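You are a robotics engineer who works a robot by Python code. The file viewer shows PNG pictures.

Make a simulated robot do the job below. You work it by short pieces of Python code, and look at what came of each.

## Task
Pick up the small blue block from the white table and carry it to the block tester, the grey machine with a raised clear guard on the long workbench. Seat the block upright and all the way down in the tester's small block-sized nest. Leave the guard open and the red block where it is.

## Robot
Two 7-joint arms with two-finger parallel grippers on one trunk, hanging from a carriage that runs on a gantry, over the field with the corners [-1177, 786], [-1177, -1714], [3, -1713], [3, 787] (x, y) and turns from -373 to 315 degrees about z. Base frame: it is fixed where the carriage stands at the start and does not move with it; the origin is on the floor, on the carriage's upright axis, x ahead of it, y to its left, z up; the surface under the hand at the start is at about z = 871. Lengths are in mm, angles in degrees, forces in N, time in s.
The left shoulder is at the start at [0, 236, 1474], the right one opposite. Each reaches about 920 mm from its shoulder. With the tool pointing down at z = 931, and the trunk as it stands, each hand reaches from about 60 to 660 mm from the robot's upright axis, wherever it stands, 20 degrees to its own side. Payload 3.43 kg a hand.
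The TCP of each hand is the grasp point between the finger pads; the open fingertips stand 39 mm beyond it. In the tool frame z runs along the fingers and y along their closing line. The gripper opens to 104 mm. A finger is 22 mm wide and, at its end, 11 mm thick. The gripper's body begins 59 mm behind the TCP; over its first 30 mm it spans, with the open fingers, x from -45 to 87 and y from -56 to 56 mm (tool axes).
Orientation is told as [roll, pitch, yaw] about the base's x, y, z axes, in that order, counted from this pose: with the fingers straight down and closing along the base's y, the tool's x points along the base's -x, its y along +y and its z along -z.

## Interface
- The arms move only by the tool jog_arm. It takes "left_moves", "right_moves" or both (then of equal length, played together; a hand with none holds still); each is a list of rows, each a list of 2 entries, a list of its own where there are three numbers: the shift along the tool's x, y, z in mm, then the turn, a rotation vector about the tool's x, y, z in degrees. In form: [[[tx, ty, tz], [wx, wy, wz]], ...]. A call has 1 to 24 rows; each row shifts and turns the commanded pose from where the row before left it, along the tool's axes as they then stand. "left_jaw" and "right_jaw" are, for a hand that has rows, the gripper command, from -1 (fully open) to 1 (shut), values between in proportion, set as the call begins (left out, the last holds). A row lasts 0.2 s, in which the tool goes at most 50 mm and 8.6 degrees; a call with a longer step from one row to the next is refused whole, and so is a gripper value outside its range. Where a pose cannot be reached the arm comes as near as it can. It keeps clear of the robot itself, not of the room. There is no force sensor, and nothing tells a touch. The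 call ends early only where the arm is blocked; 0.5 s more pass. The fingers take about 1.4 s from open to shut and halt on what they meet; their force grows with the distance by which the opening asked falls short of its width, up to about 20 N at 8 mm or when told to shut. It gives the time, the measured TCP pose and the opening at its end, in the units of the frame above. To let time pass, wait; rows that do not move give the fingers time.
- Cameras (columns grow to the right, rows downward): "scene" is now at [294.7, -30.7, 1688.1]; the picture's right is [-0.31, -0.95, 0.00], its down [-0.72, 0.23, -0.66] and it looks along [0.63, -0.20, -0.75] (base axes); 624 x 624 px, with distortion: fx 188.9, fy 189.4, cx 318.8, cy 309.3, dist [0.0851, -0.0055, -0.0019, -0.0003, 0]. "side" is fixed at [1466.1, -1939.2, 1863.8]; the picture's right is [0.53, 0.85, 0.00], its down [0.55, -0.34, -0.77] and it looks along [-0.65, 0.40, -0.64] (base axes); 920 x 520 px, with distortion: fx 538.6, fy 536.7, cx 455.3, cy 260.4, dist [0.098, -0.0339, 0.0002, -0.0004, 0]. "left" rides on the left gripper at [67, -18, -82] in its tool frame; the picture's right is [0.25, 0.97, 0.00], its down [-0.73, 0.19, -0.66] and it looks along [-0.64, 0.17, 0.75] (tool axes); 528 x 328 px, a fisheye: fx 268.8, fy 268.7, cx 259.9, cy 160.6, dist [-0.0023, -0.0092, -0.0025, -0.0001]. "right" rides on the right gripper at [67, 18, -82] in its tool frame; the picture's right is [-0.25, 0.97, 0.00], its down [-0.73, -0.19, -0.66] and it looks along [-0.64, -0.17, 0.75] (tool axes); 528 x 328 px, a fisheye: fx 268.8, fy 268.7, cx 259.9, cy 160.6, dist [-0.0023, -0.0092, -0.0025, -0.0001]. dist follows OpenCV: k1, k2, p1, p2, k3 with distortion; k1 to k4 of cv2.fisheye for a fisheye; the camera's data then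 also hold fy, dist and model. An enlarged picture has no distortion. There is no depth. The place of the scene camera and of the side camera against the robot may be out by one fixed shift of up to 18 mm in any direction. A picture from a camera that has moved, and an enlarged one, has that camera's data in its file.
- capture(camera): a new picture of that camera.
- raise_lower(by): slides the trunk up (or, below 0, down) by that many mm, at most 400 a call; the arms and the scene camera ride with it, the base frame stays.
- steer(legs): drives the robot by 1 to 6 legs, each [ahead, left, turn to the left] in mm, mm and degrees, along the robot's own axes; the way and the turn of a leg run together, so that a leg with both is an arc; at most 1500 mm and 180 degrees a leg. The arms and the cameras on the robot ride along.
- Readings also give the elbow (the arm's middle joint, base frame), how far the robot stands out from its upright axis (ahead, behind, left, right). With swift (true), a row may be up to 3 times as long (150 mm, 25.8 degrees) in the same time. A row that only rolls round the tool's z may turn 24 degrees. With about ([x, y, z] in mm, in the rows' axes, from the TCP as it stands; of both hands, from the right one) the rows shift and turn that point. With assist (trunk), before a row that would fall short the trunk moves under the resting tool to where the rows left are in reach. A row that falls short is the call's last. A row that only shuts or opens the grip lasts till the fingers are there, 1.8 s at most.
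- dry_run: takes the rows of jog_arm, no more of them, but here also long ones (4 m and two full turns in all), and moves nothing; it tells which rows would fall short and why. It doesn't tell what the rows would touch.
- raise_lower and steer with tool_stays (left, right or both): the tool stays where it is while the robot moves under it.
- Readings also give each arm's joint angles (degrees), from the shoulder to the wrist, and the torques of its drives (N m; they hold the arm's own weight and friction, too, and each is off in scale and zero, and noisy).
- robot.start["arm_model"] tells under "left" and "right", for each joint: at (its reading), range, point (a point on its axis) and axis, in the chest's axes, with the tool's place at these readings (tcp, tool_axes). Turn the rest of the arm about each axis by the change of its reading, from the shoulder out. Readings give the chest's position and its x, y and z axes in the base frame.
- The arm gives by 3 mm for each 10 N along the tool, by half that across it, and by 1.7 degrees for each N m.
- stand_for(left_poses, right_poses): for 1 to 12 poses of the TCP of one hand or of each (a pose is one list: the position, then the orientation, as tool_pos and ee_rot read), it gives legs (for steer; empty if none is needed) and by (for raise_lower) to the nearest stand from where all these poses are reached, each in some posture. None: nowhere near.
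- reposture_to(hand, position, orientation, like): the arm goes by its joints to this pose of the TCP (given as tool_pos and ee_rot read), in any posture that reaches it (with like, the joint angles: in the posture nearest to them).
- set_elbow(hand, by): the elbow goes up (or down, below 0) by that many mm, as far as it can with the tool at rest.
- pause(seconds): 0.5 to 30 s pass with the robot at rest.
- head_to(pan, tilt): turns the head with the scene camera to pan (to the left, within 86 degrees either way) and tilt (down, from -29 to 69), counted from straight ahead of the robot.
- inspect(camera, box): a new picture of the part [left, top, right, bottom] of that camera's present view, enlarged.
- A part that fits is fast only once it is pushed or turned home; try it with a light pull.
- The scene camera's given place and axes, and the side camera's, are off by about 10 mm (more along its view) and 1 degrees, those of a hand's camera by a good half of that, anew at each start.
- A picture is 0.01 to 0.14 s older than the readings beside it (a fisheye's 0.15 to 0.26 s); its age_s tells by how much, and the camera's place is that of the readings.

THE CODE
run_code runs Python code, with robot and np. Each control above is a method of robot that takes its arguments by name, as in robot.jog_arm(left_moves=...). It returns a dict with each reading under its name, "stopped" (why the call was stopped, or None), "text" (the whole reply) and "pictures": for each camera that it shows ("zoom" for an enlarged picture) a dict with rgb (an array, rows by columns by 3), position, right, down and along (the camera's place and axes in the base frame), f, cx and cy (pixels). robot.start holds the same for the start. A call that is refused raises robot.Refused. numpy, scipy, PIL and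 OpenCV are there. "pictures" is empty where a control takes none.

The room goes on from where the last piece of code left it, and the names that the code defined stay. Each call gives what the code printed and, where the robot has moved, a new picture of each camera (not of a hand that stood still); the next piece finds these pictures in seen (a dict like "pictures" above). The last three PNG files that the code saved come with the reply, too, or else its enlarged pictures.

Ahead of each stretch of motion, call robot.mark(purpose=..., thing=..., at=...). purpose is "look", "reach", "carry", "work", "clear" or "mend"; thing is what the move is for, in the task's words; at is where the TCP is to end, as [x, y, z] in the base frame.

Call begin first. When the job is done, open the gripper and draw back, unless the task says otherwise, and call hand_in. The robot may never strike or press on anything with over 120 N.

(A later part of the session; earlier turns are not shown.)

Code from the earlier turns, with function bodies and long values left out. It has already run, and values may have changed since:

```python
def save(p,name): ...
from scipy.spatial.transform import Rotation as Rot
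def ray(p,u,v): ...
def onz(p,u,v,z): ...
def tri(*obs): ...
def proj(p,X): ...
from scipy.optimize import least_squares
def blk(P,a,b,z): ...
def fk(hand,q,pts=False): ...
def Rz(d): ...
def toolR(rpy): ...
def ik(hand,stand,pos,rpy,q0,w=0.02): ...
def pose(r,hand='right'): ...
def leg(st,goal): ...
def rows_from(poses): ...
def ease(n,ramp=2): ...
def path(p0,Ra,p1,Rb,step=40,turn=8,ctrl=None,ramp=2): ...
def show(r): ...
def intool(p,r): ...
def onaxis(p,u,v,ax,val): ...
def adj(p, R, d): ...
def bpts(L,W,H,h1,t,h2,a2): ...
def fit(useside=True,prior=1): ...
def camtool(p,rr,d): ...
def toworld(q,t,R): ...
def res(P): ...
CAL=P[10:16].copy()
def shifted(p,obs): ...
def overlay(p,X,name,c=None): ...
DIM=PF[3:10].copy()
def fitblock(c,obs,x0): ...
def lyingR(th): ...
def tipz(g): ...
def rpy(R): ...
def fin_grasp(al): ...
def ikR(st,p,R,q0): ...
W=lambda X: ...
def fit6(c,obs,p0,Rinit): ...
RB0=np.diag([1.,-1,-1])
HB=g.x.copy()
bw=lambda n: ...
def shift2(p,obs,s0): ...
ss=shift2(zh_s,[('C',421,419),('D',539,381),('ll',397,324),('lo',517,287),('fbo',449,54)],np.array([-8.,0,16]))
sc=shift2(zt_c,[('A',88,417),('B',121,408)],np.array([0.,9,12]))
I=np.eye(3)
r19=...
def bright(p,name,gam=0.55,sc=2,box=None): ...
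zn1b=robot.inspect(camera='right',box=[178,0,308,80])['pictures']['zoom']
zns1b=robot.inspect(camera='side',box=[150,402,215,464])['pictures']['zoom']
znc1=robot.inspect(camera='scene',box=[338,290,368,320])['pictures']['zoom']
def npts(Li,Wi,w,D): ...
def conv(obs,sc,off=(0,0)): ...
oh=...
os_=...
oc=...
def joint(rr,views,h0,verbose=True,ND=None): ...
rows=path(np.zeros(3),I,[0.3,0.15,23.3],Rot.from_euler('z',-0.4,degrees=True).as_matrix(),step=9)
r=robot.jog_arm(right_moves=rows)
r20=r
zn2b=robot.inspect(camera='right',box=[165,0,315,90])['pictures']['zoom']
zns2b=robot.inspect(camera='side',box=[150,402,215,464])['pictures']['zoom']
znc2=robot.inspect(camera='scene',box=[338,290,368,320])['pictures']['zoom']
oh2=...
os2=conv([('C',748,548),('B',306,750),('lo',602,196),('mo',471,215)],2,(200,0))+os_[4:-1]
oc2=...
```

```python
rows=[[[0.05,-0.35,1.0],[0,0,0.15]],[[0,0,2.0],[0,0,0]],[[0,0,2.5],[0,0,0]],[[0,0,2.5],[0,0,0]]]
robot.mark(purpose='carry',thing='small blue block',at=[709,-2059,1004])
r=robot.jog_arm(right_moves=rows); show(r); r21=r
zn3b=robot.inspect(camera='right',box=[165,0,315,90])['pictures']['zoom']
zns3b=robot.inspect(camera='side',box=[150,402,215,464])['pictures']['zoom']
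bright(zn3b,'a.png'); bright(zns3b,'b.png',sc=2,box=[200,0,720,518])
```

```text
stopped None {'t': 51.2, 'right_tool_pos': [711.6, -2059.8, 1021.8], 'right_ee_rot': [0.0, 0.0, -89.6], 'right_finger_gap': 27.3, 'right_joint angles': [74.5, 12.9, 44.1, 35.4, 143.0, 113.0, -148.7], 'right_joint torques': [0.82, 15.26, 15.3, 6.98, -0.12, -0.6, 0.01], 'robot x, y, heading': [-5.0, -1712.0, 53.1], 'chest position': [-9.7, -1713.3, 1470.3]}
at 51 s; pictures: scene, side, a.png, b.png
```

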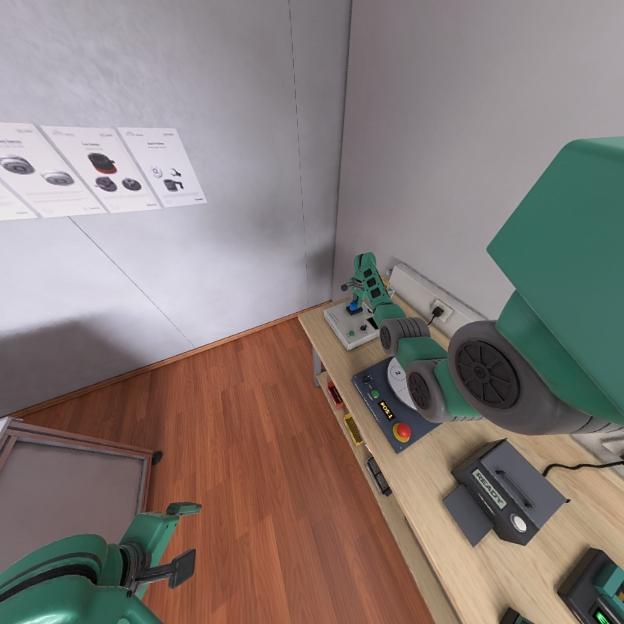

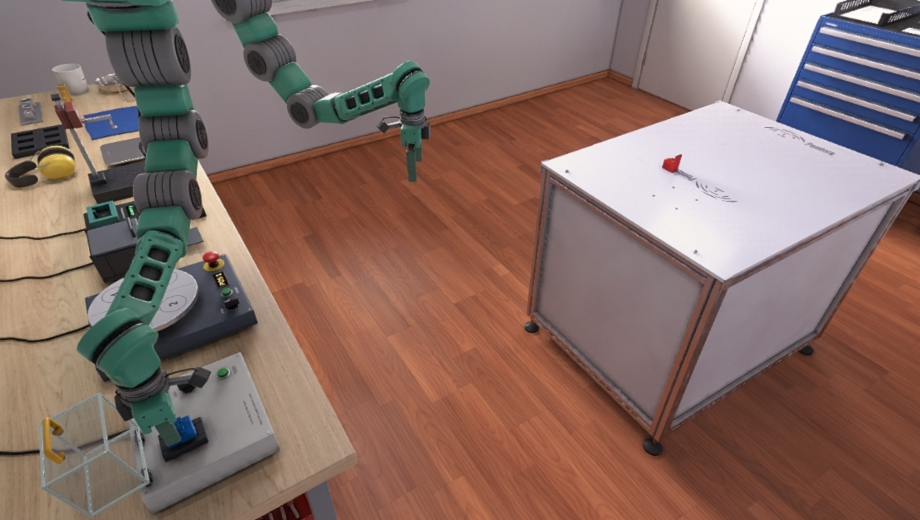

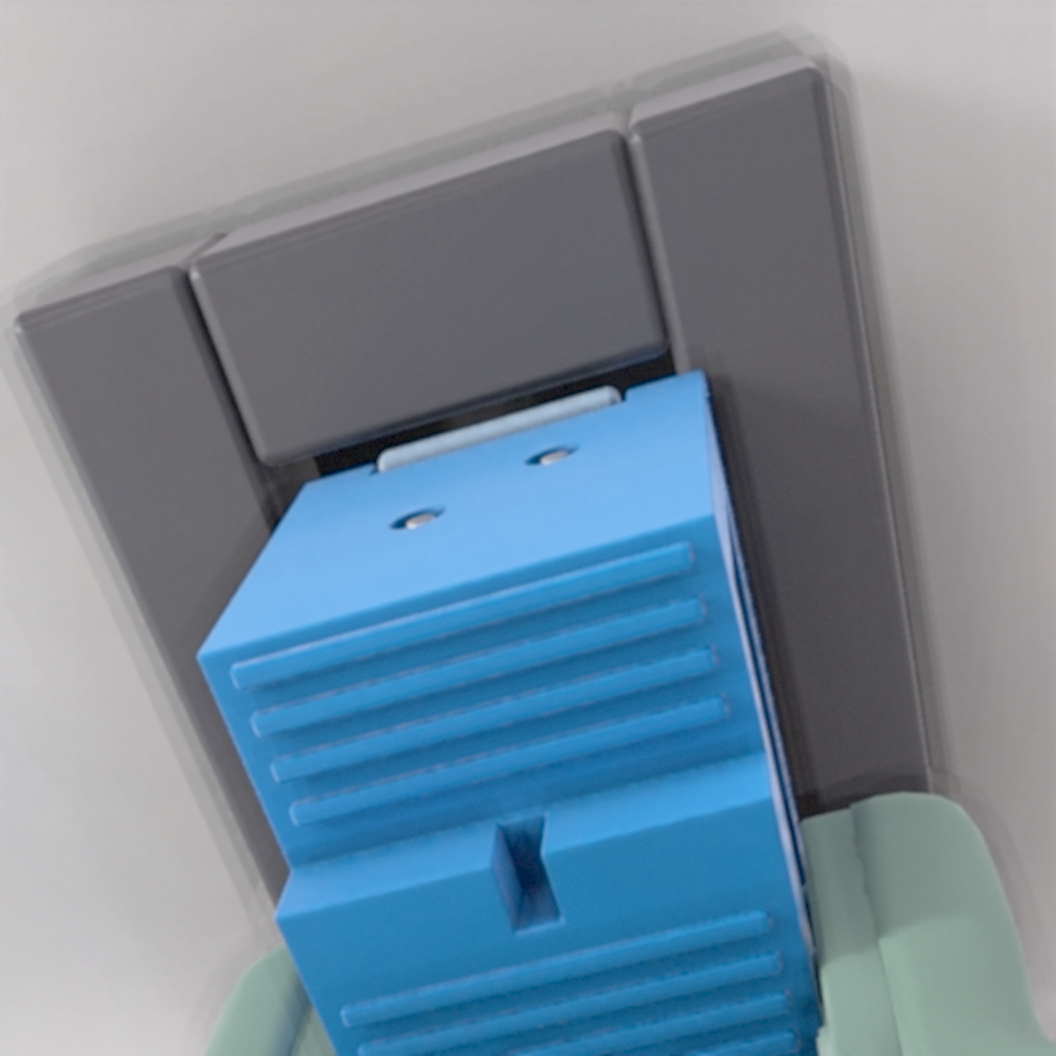

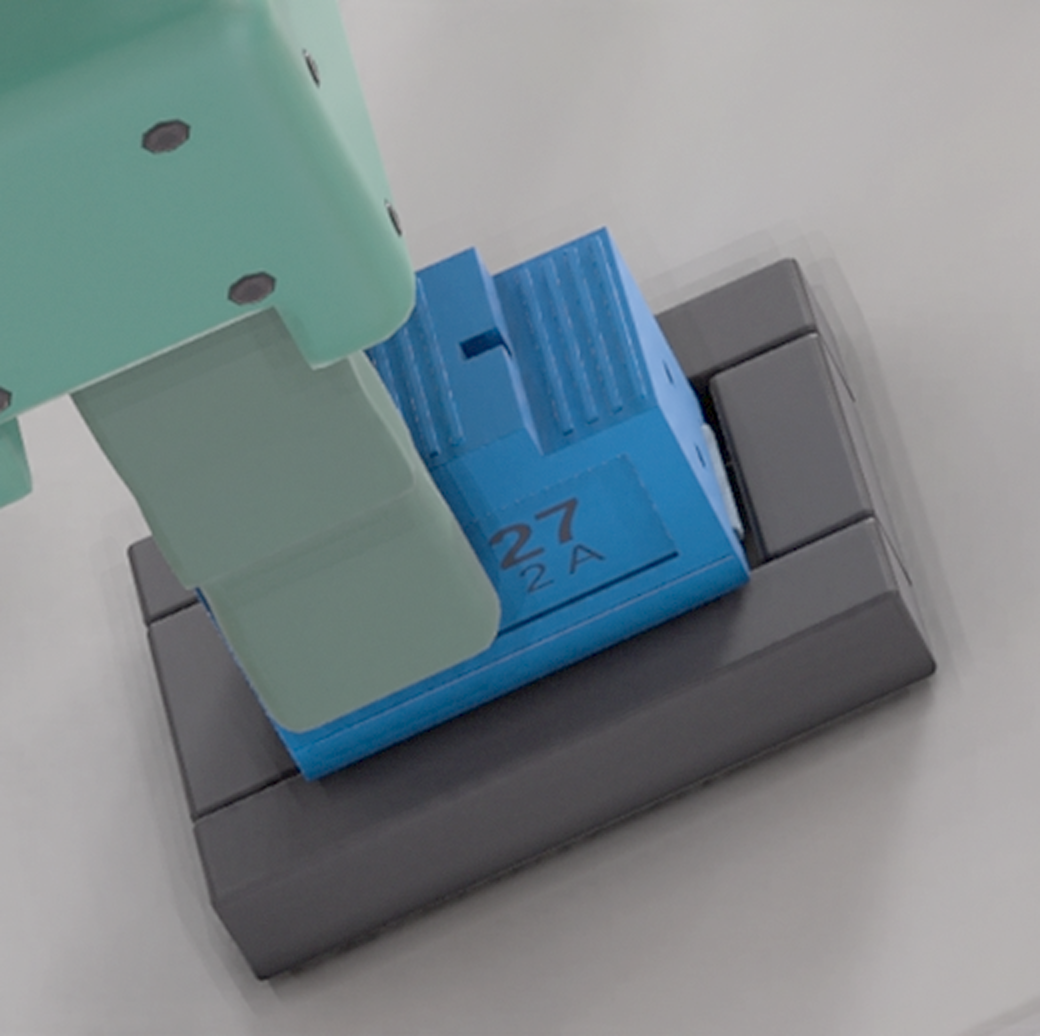

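```python
znc3=robot.inspect(camera='scene',box=[338,290,368,320])['pictures']['zoom']
bright(znc3,'c.png',sc=1.5)
oh3=conv([('C',701,368),('D',305,483),('ll',714,513),('lo',197,656),('mo',275,917),('ml',771,796),('ifm',671,351),('ifp',261,467),('ofp',15,322),('ofm',822,64),('sfp',187,270),('sfm',630,128)],2)
os3=conv([('C',750,579),('B',308,779),('lo',605,227),('mo',473,247)],2,(200,0))+[o for o in os_[4:-1] if o[0]!='ikm']
J3=joint(r21,[('hand',zn3b,oh3,1.5),('side',zns3b,os3,1.2)],0)
for rr in (r19,r20,r21):
    st=rr['robot x, y, heading']; T,A=fk('right',rr['right_joint angles']); print(Rz(53.3)@T,rr['right_tool_pos'])
```

```text
block [10.35  0.04 43.79 -0.02  0.1   0.37] 
nest [11.21 -1.74 43.68 -0.18 -0.15  0.31] dims [47.44 27.86 11.49 15.16] blockdims [45.97 26.83] 
nest-block [ 0.86 -1.77 -0.11] +- [0.14 0.22 0.38] rot [-0.16 -0.25 -0.05] maxres 1.2861441697878415
[ 718.29 -347.07 -424.63] [708.8, -2059.9, 1045.2]
[ 719.25 -345.58 -447.64] [709.4, -2059.2, 1023.2]
[ 720.5  -346.8  -450.52] [711.6, -2059.8, 1021.8]
at 51 s; pictures: c.png
```

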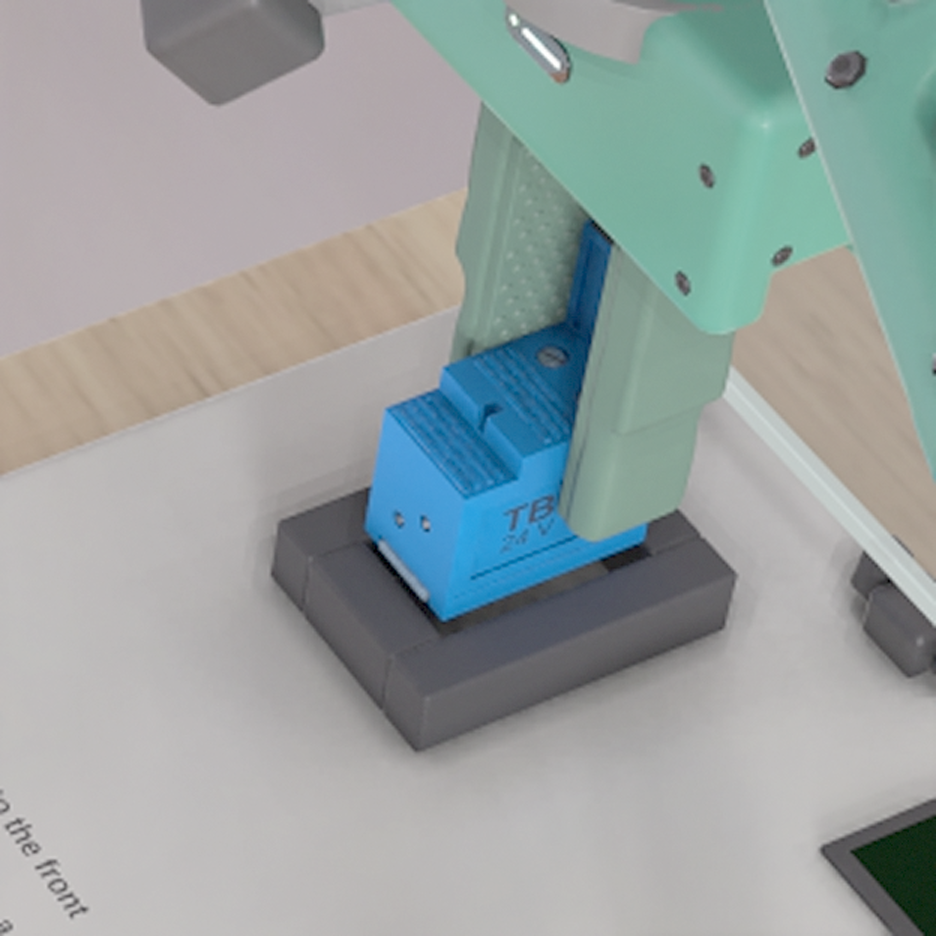

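```python
rows=[[[0.05,-0.1,-1.2],[0,0,0]],[[0.05,-0.2,-1.2],[0,0,0]],[[0.05,-0.25,-0.6],[0,0,0]],[[0.05,-0.25,0],[0,0,0]]]
robot.mark(purpose='mend',thing='small blue block',at=[709,-2059,1018])
r=robot.jog_arm(right_moves=rows); show(r); r22=r
def look3():
    a=robot.inspect(camera='right',box=[165,0,315,90])['pictures']['zoom']
    b=robot.inspect(camera='side',box=[150,402,215,464])['pictures']['zoom']
    c=robot.inspect(camera='scene',box=[338,290,368,320])['pictures']['zoom']
    bright(a,'a.png'); bright(b,'b.png',sc=2,box=[200,0,720,518]); bright(c,'c.png',sc=1.5); return a,b,c
V4=look3()
```

```text
stopped None {'t': 52.2, 'right_tool_pos': [709.9, -2059.2, 1020.7], 'right_ee_rot': [0.2, 0.0, -89.6], 'right_finger_gap': 27.3, 'right_joint angles': [74.5, 12.4, 44.5, 35.8, 142.9, 113.1, -148.7], 'right_joint torques': [-0.2, 16.23, 18.16, 9.14, 0.19, 0.09, -0.06], 'robot x, y, heading': [-5.0, -1712.1, 53.1], 'chest position': [-9.9, -1713.3, 1470.1]}
at 52 s; pictures: scene, side, a.png, b.png, c.png
```

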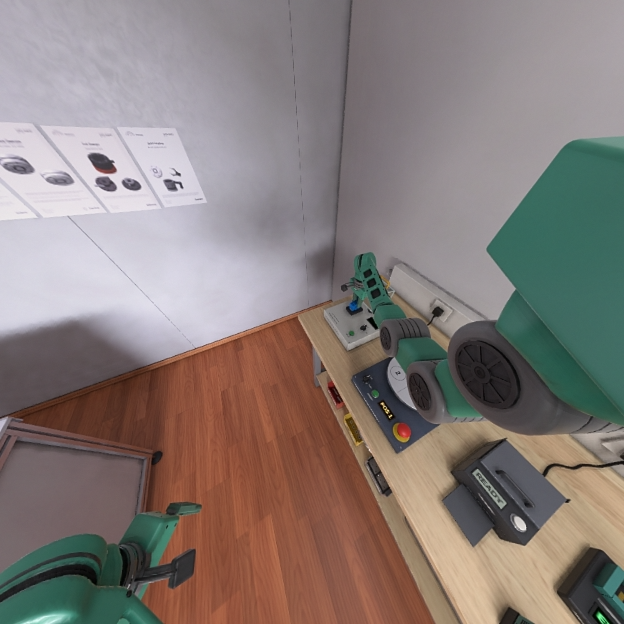

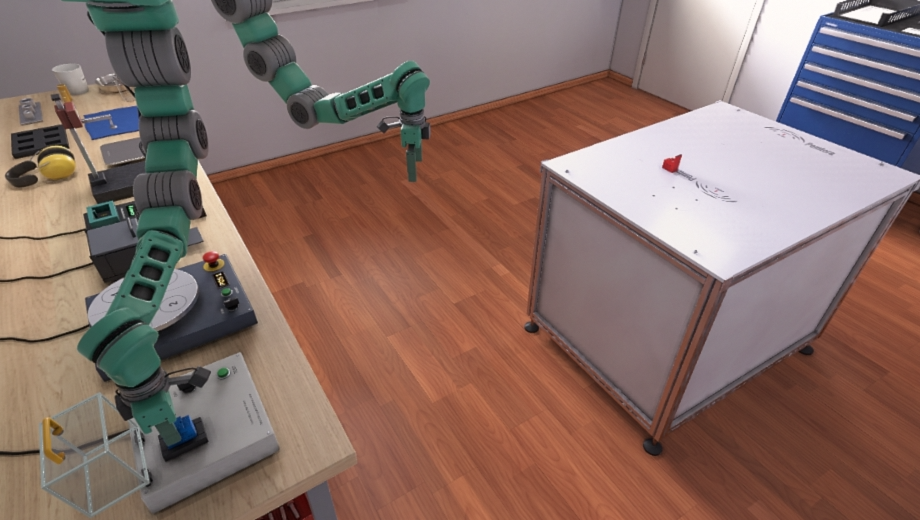

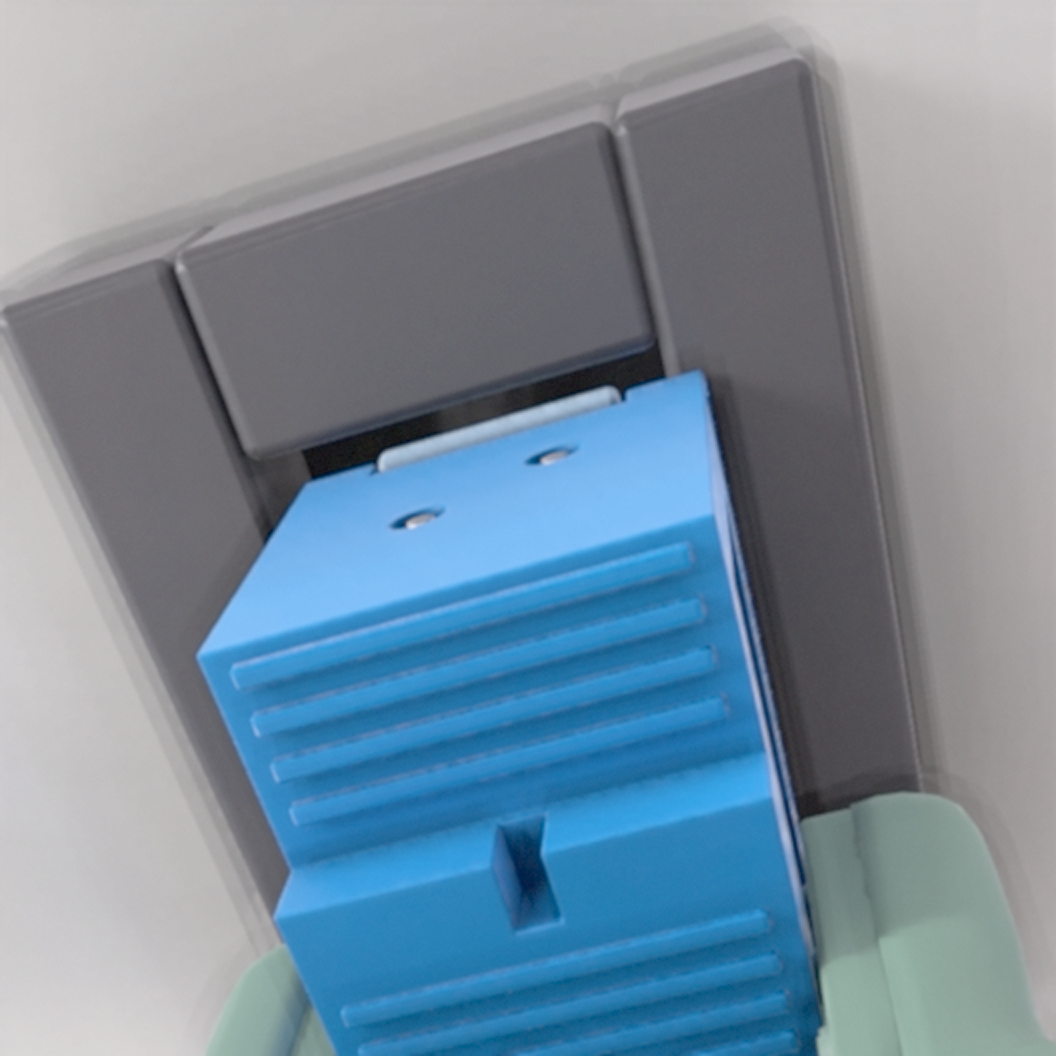

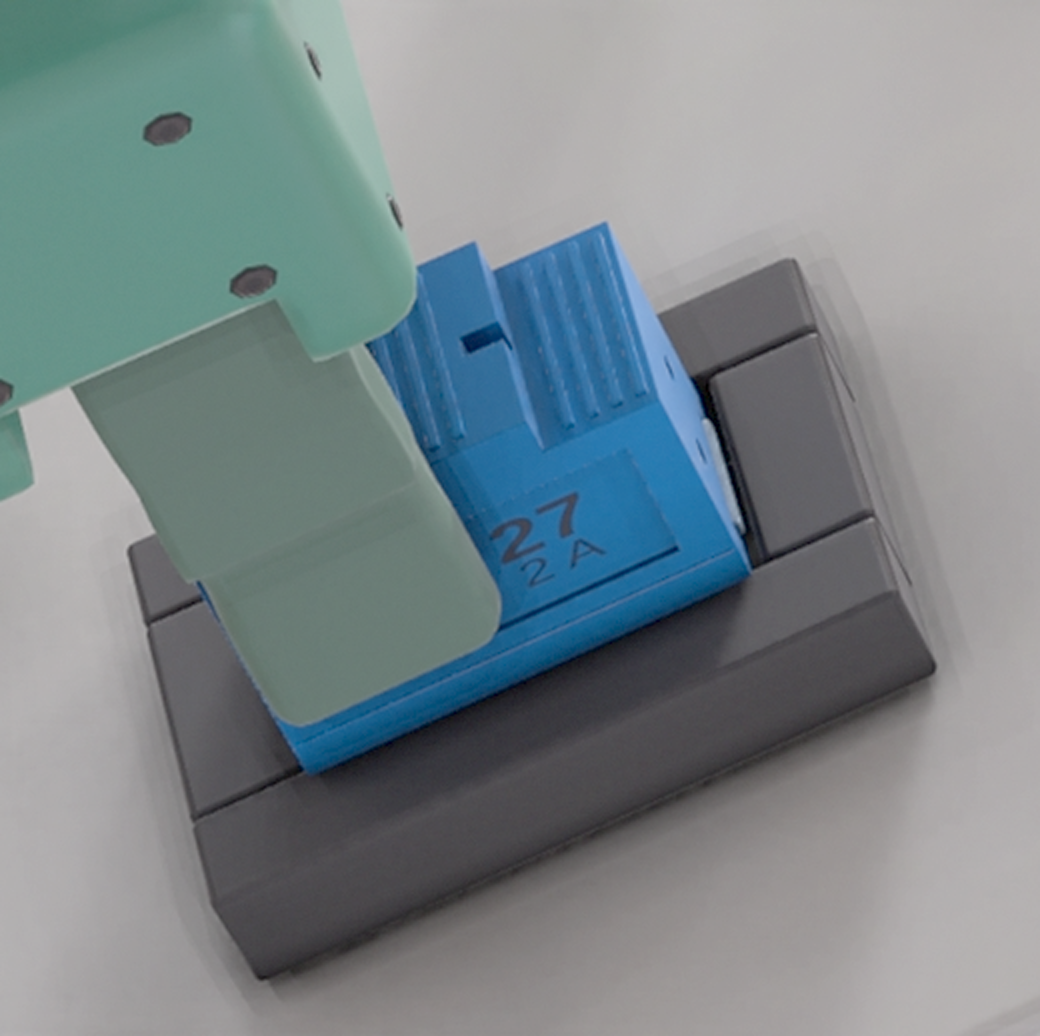

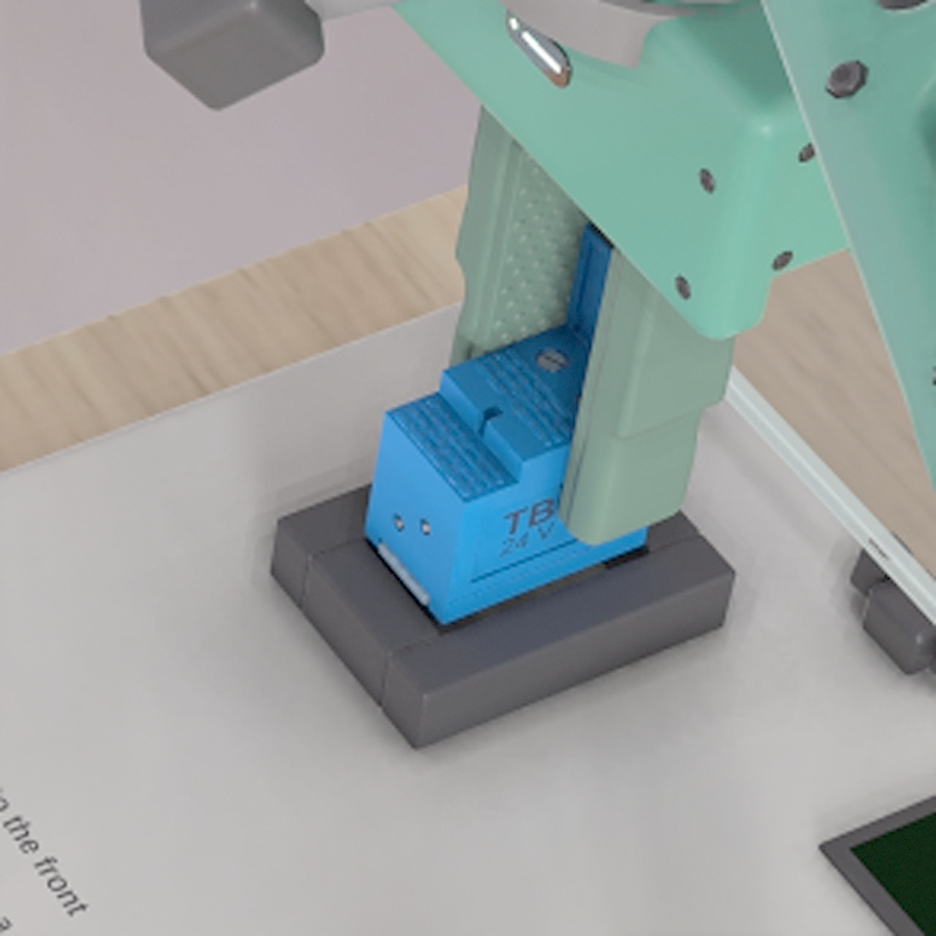

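```python
print([v['age_s'] for v in V4])
import time; time.sleep(1.0)
cp=robot.capture(camera='right'); print(cp['text'], cp['pictures']['right']['age_s'])
V5=look3(); print([v['age_s'] for v in V5])
print([np.abs(a['rgb'].astype(float)-b['rgb']).mean() for a,b in zip(V4,V5)])
```

```text
[0.26, 0.113, 0.039]
taken 0.26
[0.26, 0.113, 0.039]
[np.float64(7.376298496326905), np.float64(0.7993320183537574), np.float64(0.7994902955840456)]
at 52 s; pictures: a.png, b.png, c.png
```

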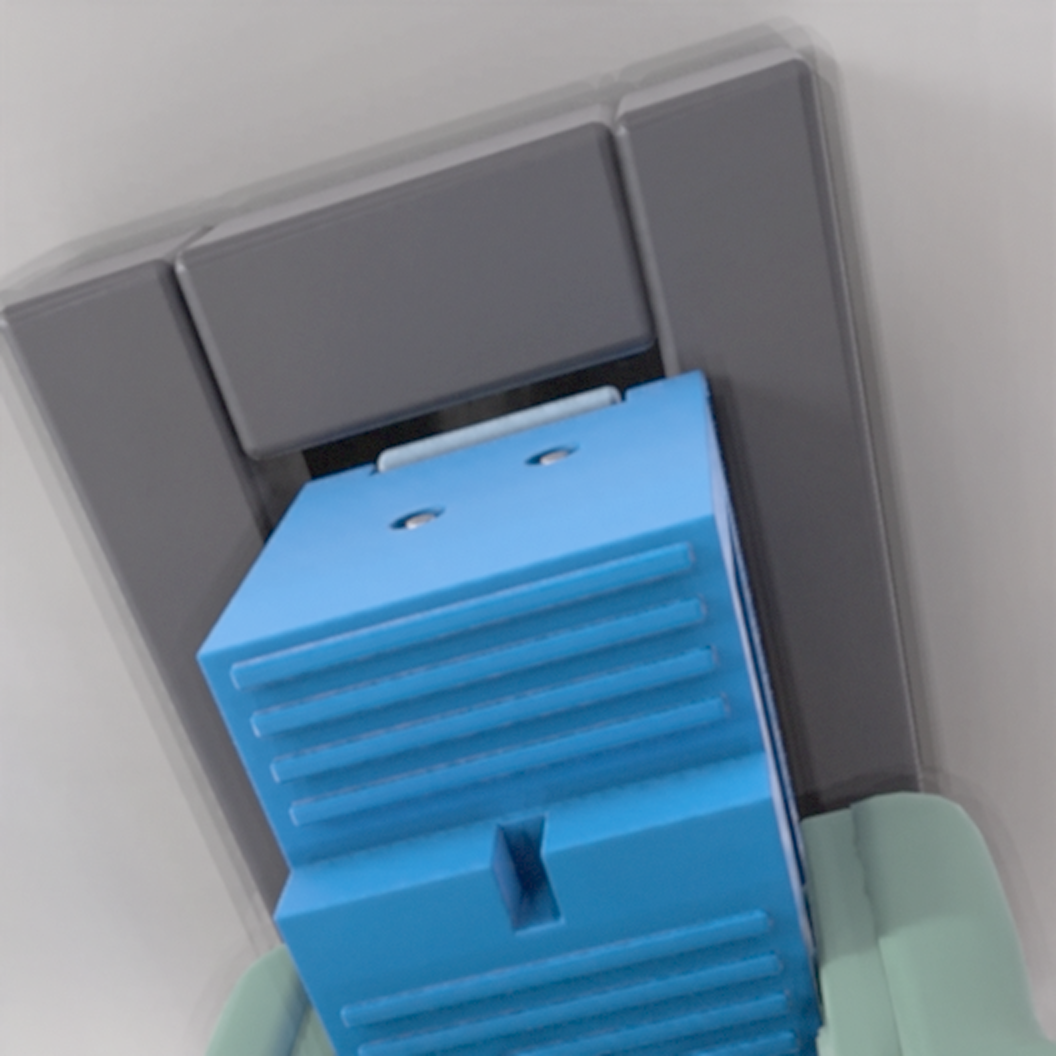

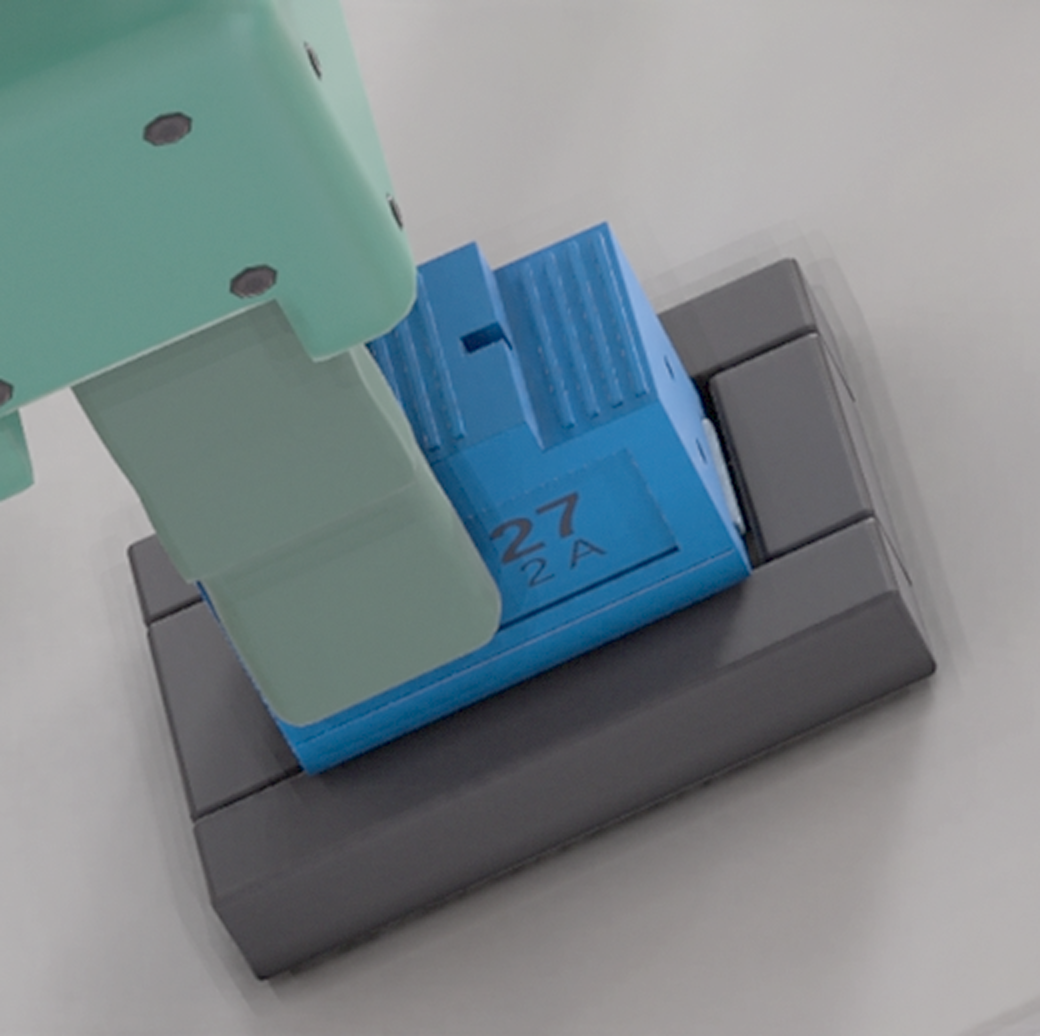

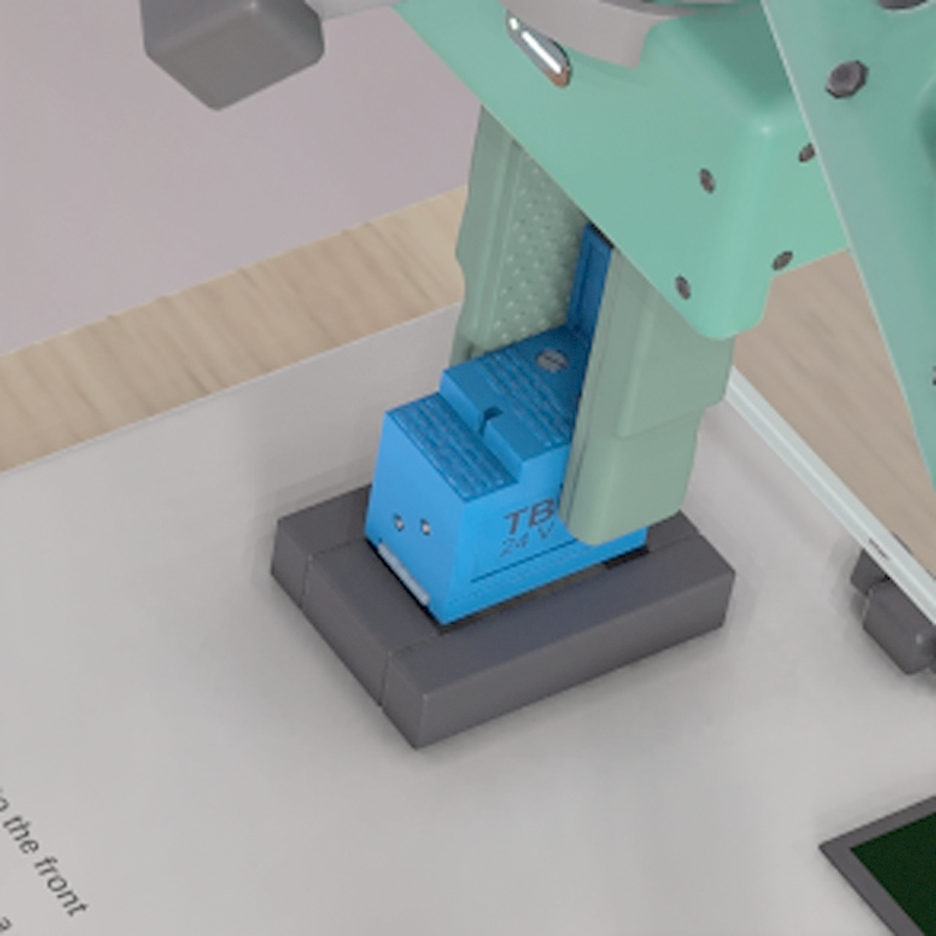

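```python
rows=[[[0.1,-0.25,-0.2],[0,0,0]],[[0.05,-0.25,-0.1],[0,0,0]],[[0.05,-0.2,0],[0,0,0]],[[0,0,0],[0,0,0]],[[0,0,0],[0,0,0]]]
robot.mark(purpose='mend',thing='small blue block',at=[709,-2059,1018])
r=robot.jog_arm(right_moves=rows); show(r); r23=r
V6=look3()
```

```text
stopped None {'t': 53.2, 'right_tool_pos': [709.8, -2059.3, 1020.6], 'right_ee_rot': [0.3, 0.1, -89.6], 'right_finger_gap': 27.3, 'right_joint angles': [74.5, 12.2, 44.6, 36.0, 143.0, 113.1, -148.7], 'right_joint torques': [0.45, 15.82, 16.54, 8.42, -0.2, 0.04, -0.04], 'robot x, y, heading': [-5.0, -1712.1, 53.1], 'chest position': [-9.6, -1713.2, 1470.1]}
at 53 s; pictures: scene, side, a.png, b.png, c.png
```

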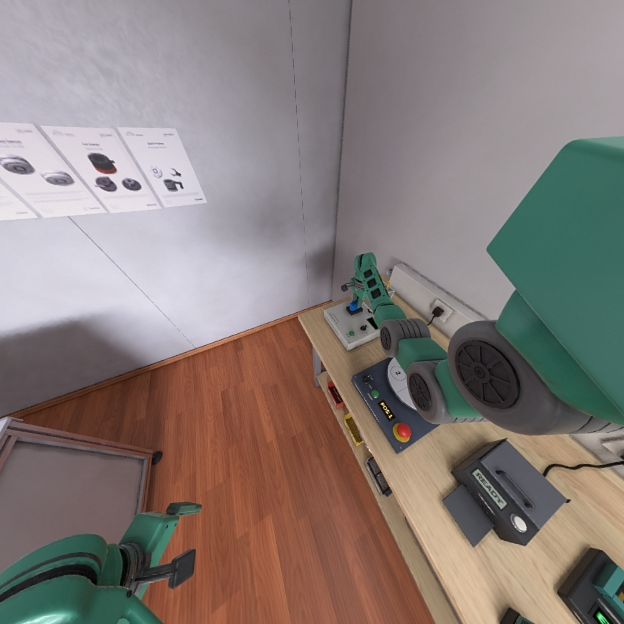

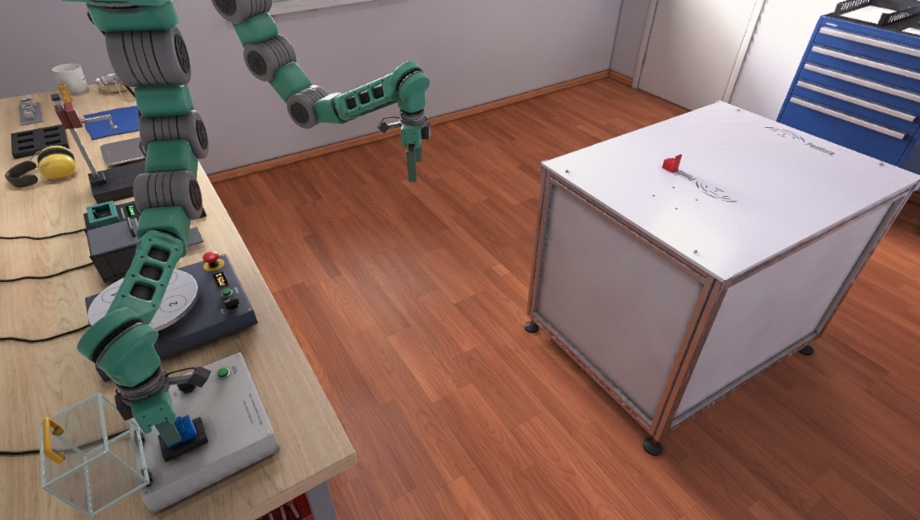

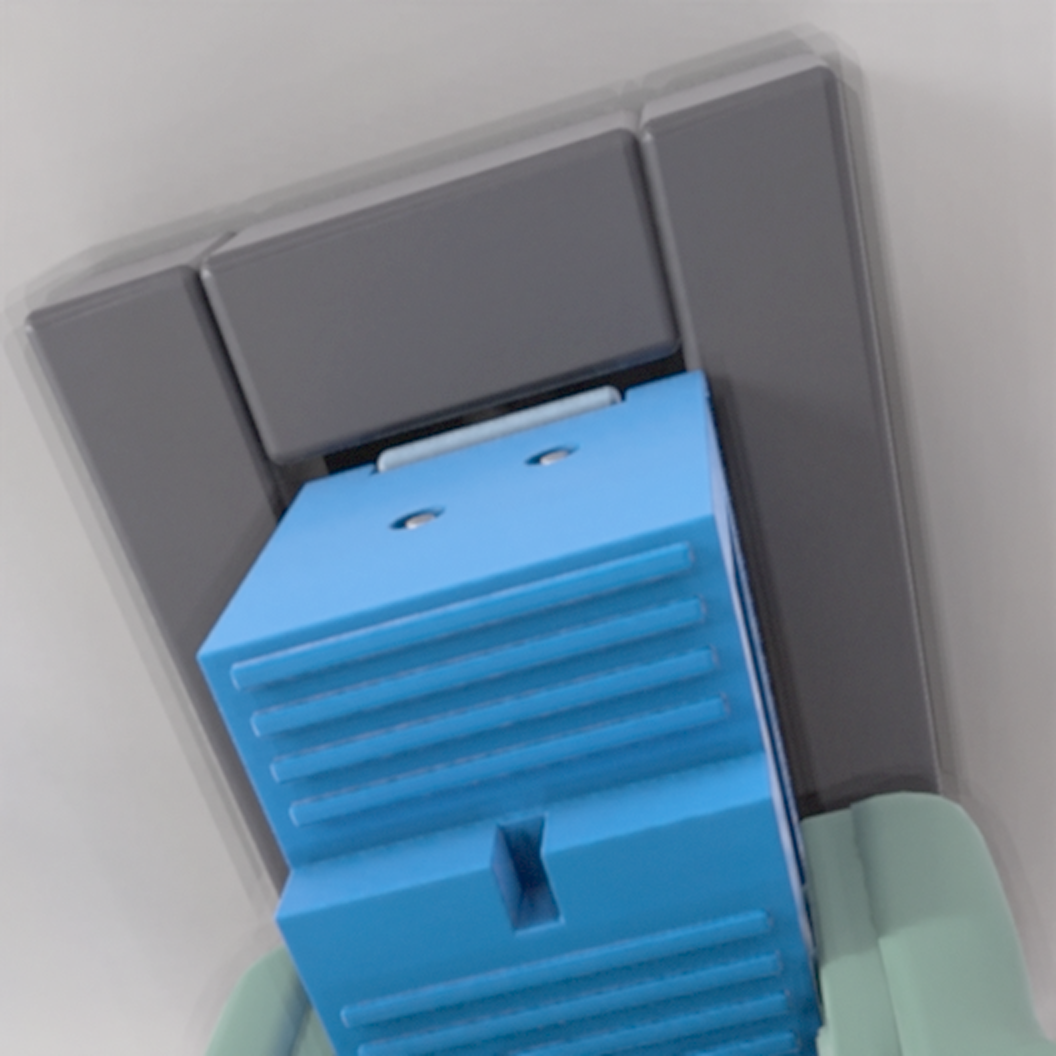

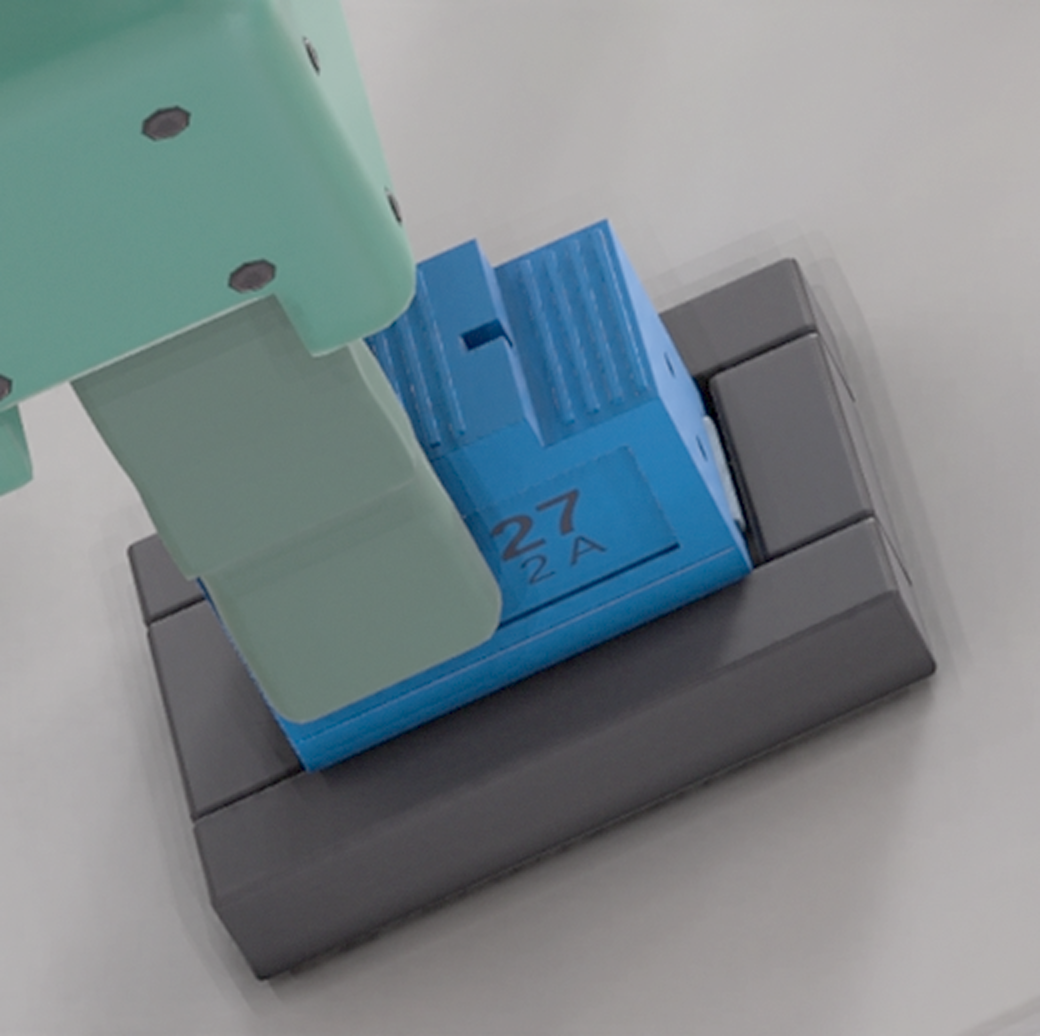

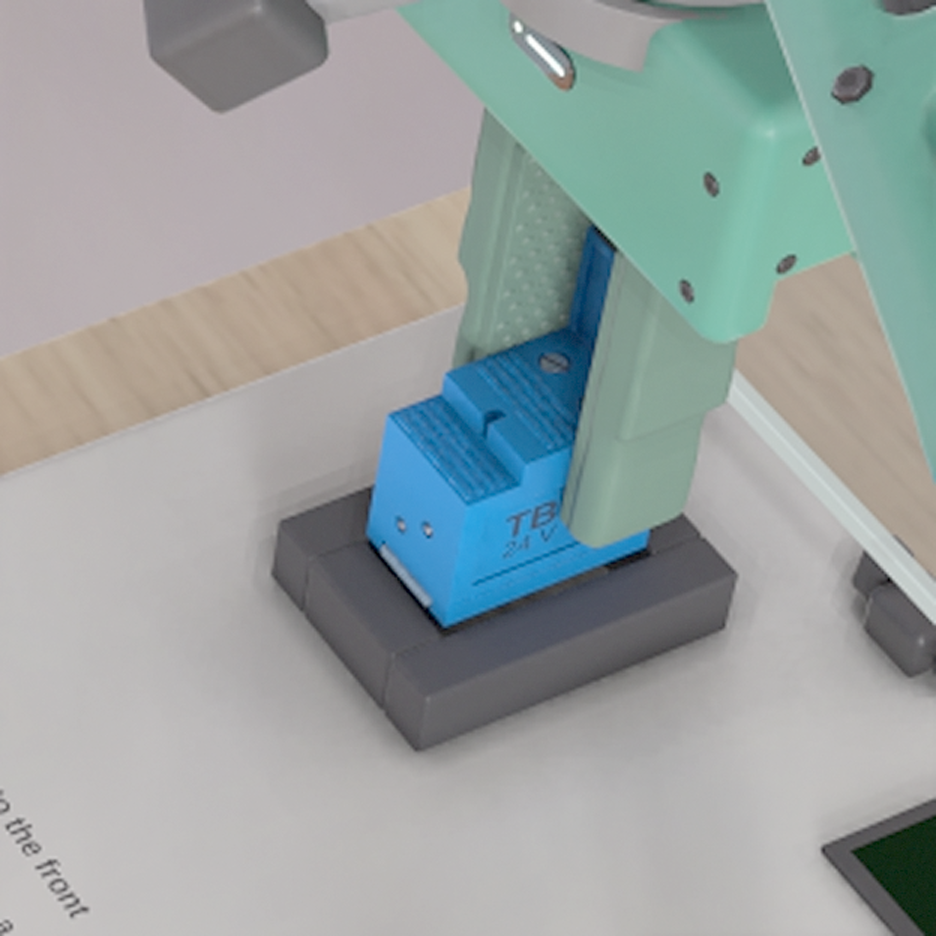

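```python
rows=[[[0.05,-0.3,0],[0,0,0]],[[0.05,-0.3,0],[0,0,0]],[[0,-0.3,0],[0,0,0]],[[0,0,0],[0,0,0]]]
robot.mark(purpose='mend',thing='small blue block',at=[709,-2059,1018])
r=robot.jog_arm(right_moves=rows); show(r); r24=r
V7=look3()
```

```text
stopped None {'t': 54.2, 'right_tool_pos': [709.4, -2059.6, 1019.3], 'right_ee_rot': [0.3, 0.0, -89.6], 'right_finger_gap': 27.0, 'right_joint angles': [74.5, 11.8, 44.8, 36.2, 142.9, 113.1, -148.8], 'right_joint torques': [-0.92, 15.79, 16.35, 7.62, 0.0, 0.3, 0.01], 'robot x, y, heading': [-5.0, -1712.1, 53.1], 'chest position': [-9.6, -1713.3, 1470.1]}
at 54 s; pictures: scene, side, a.png, b.png, c.png
```

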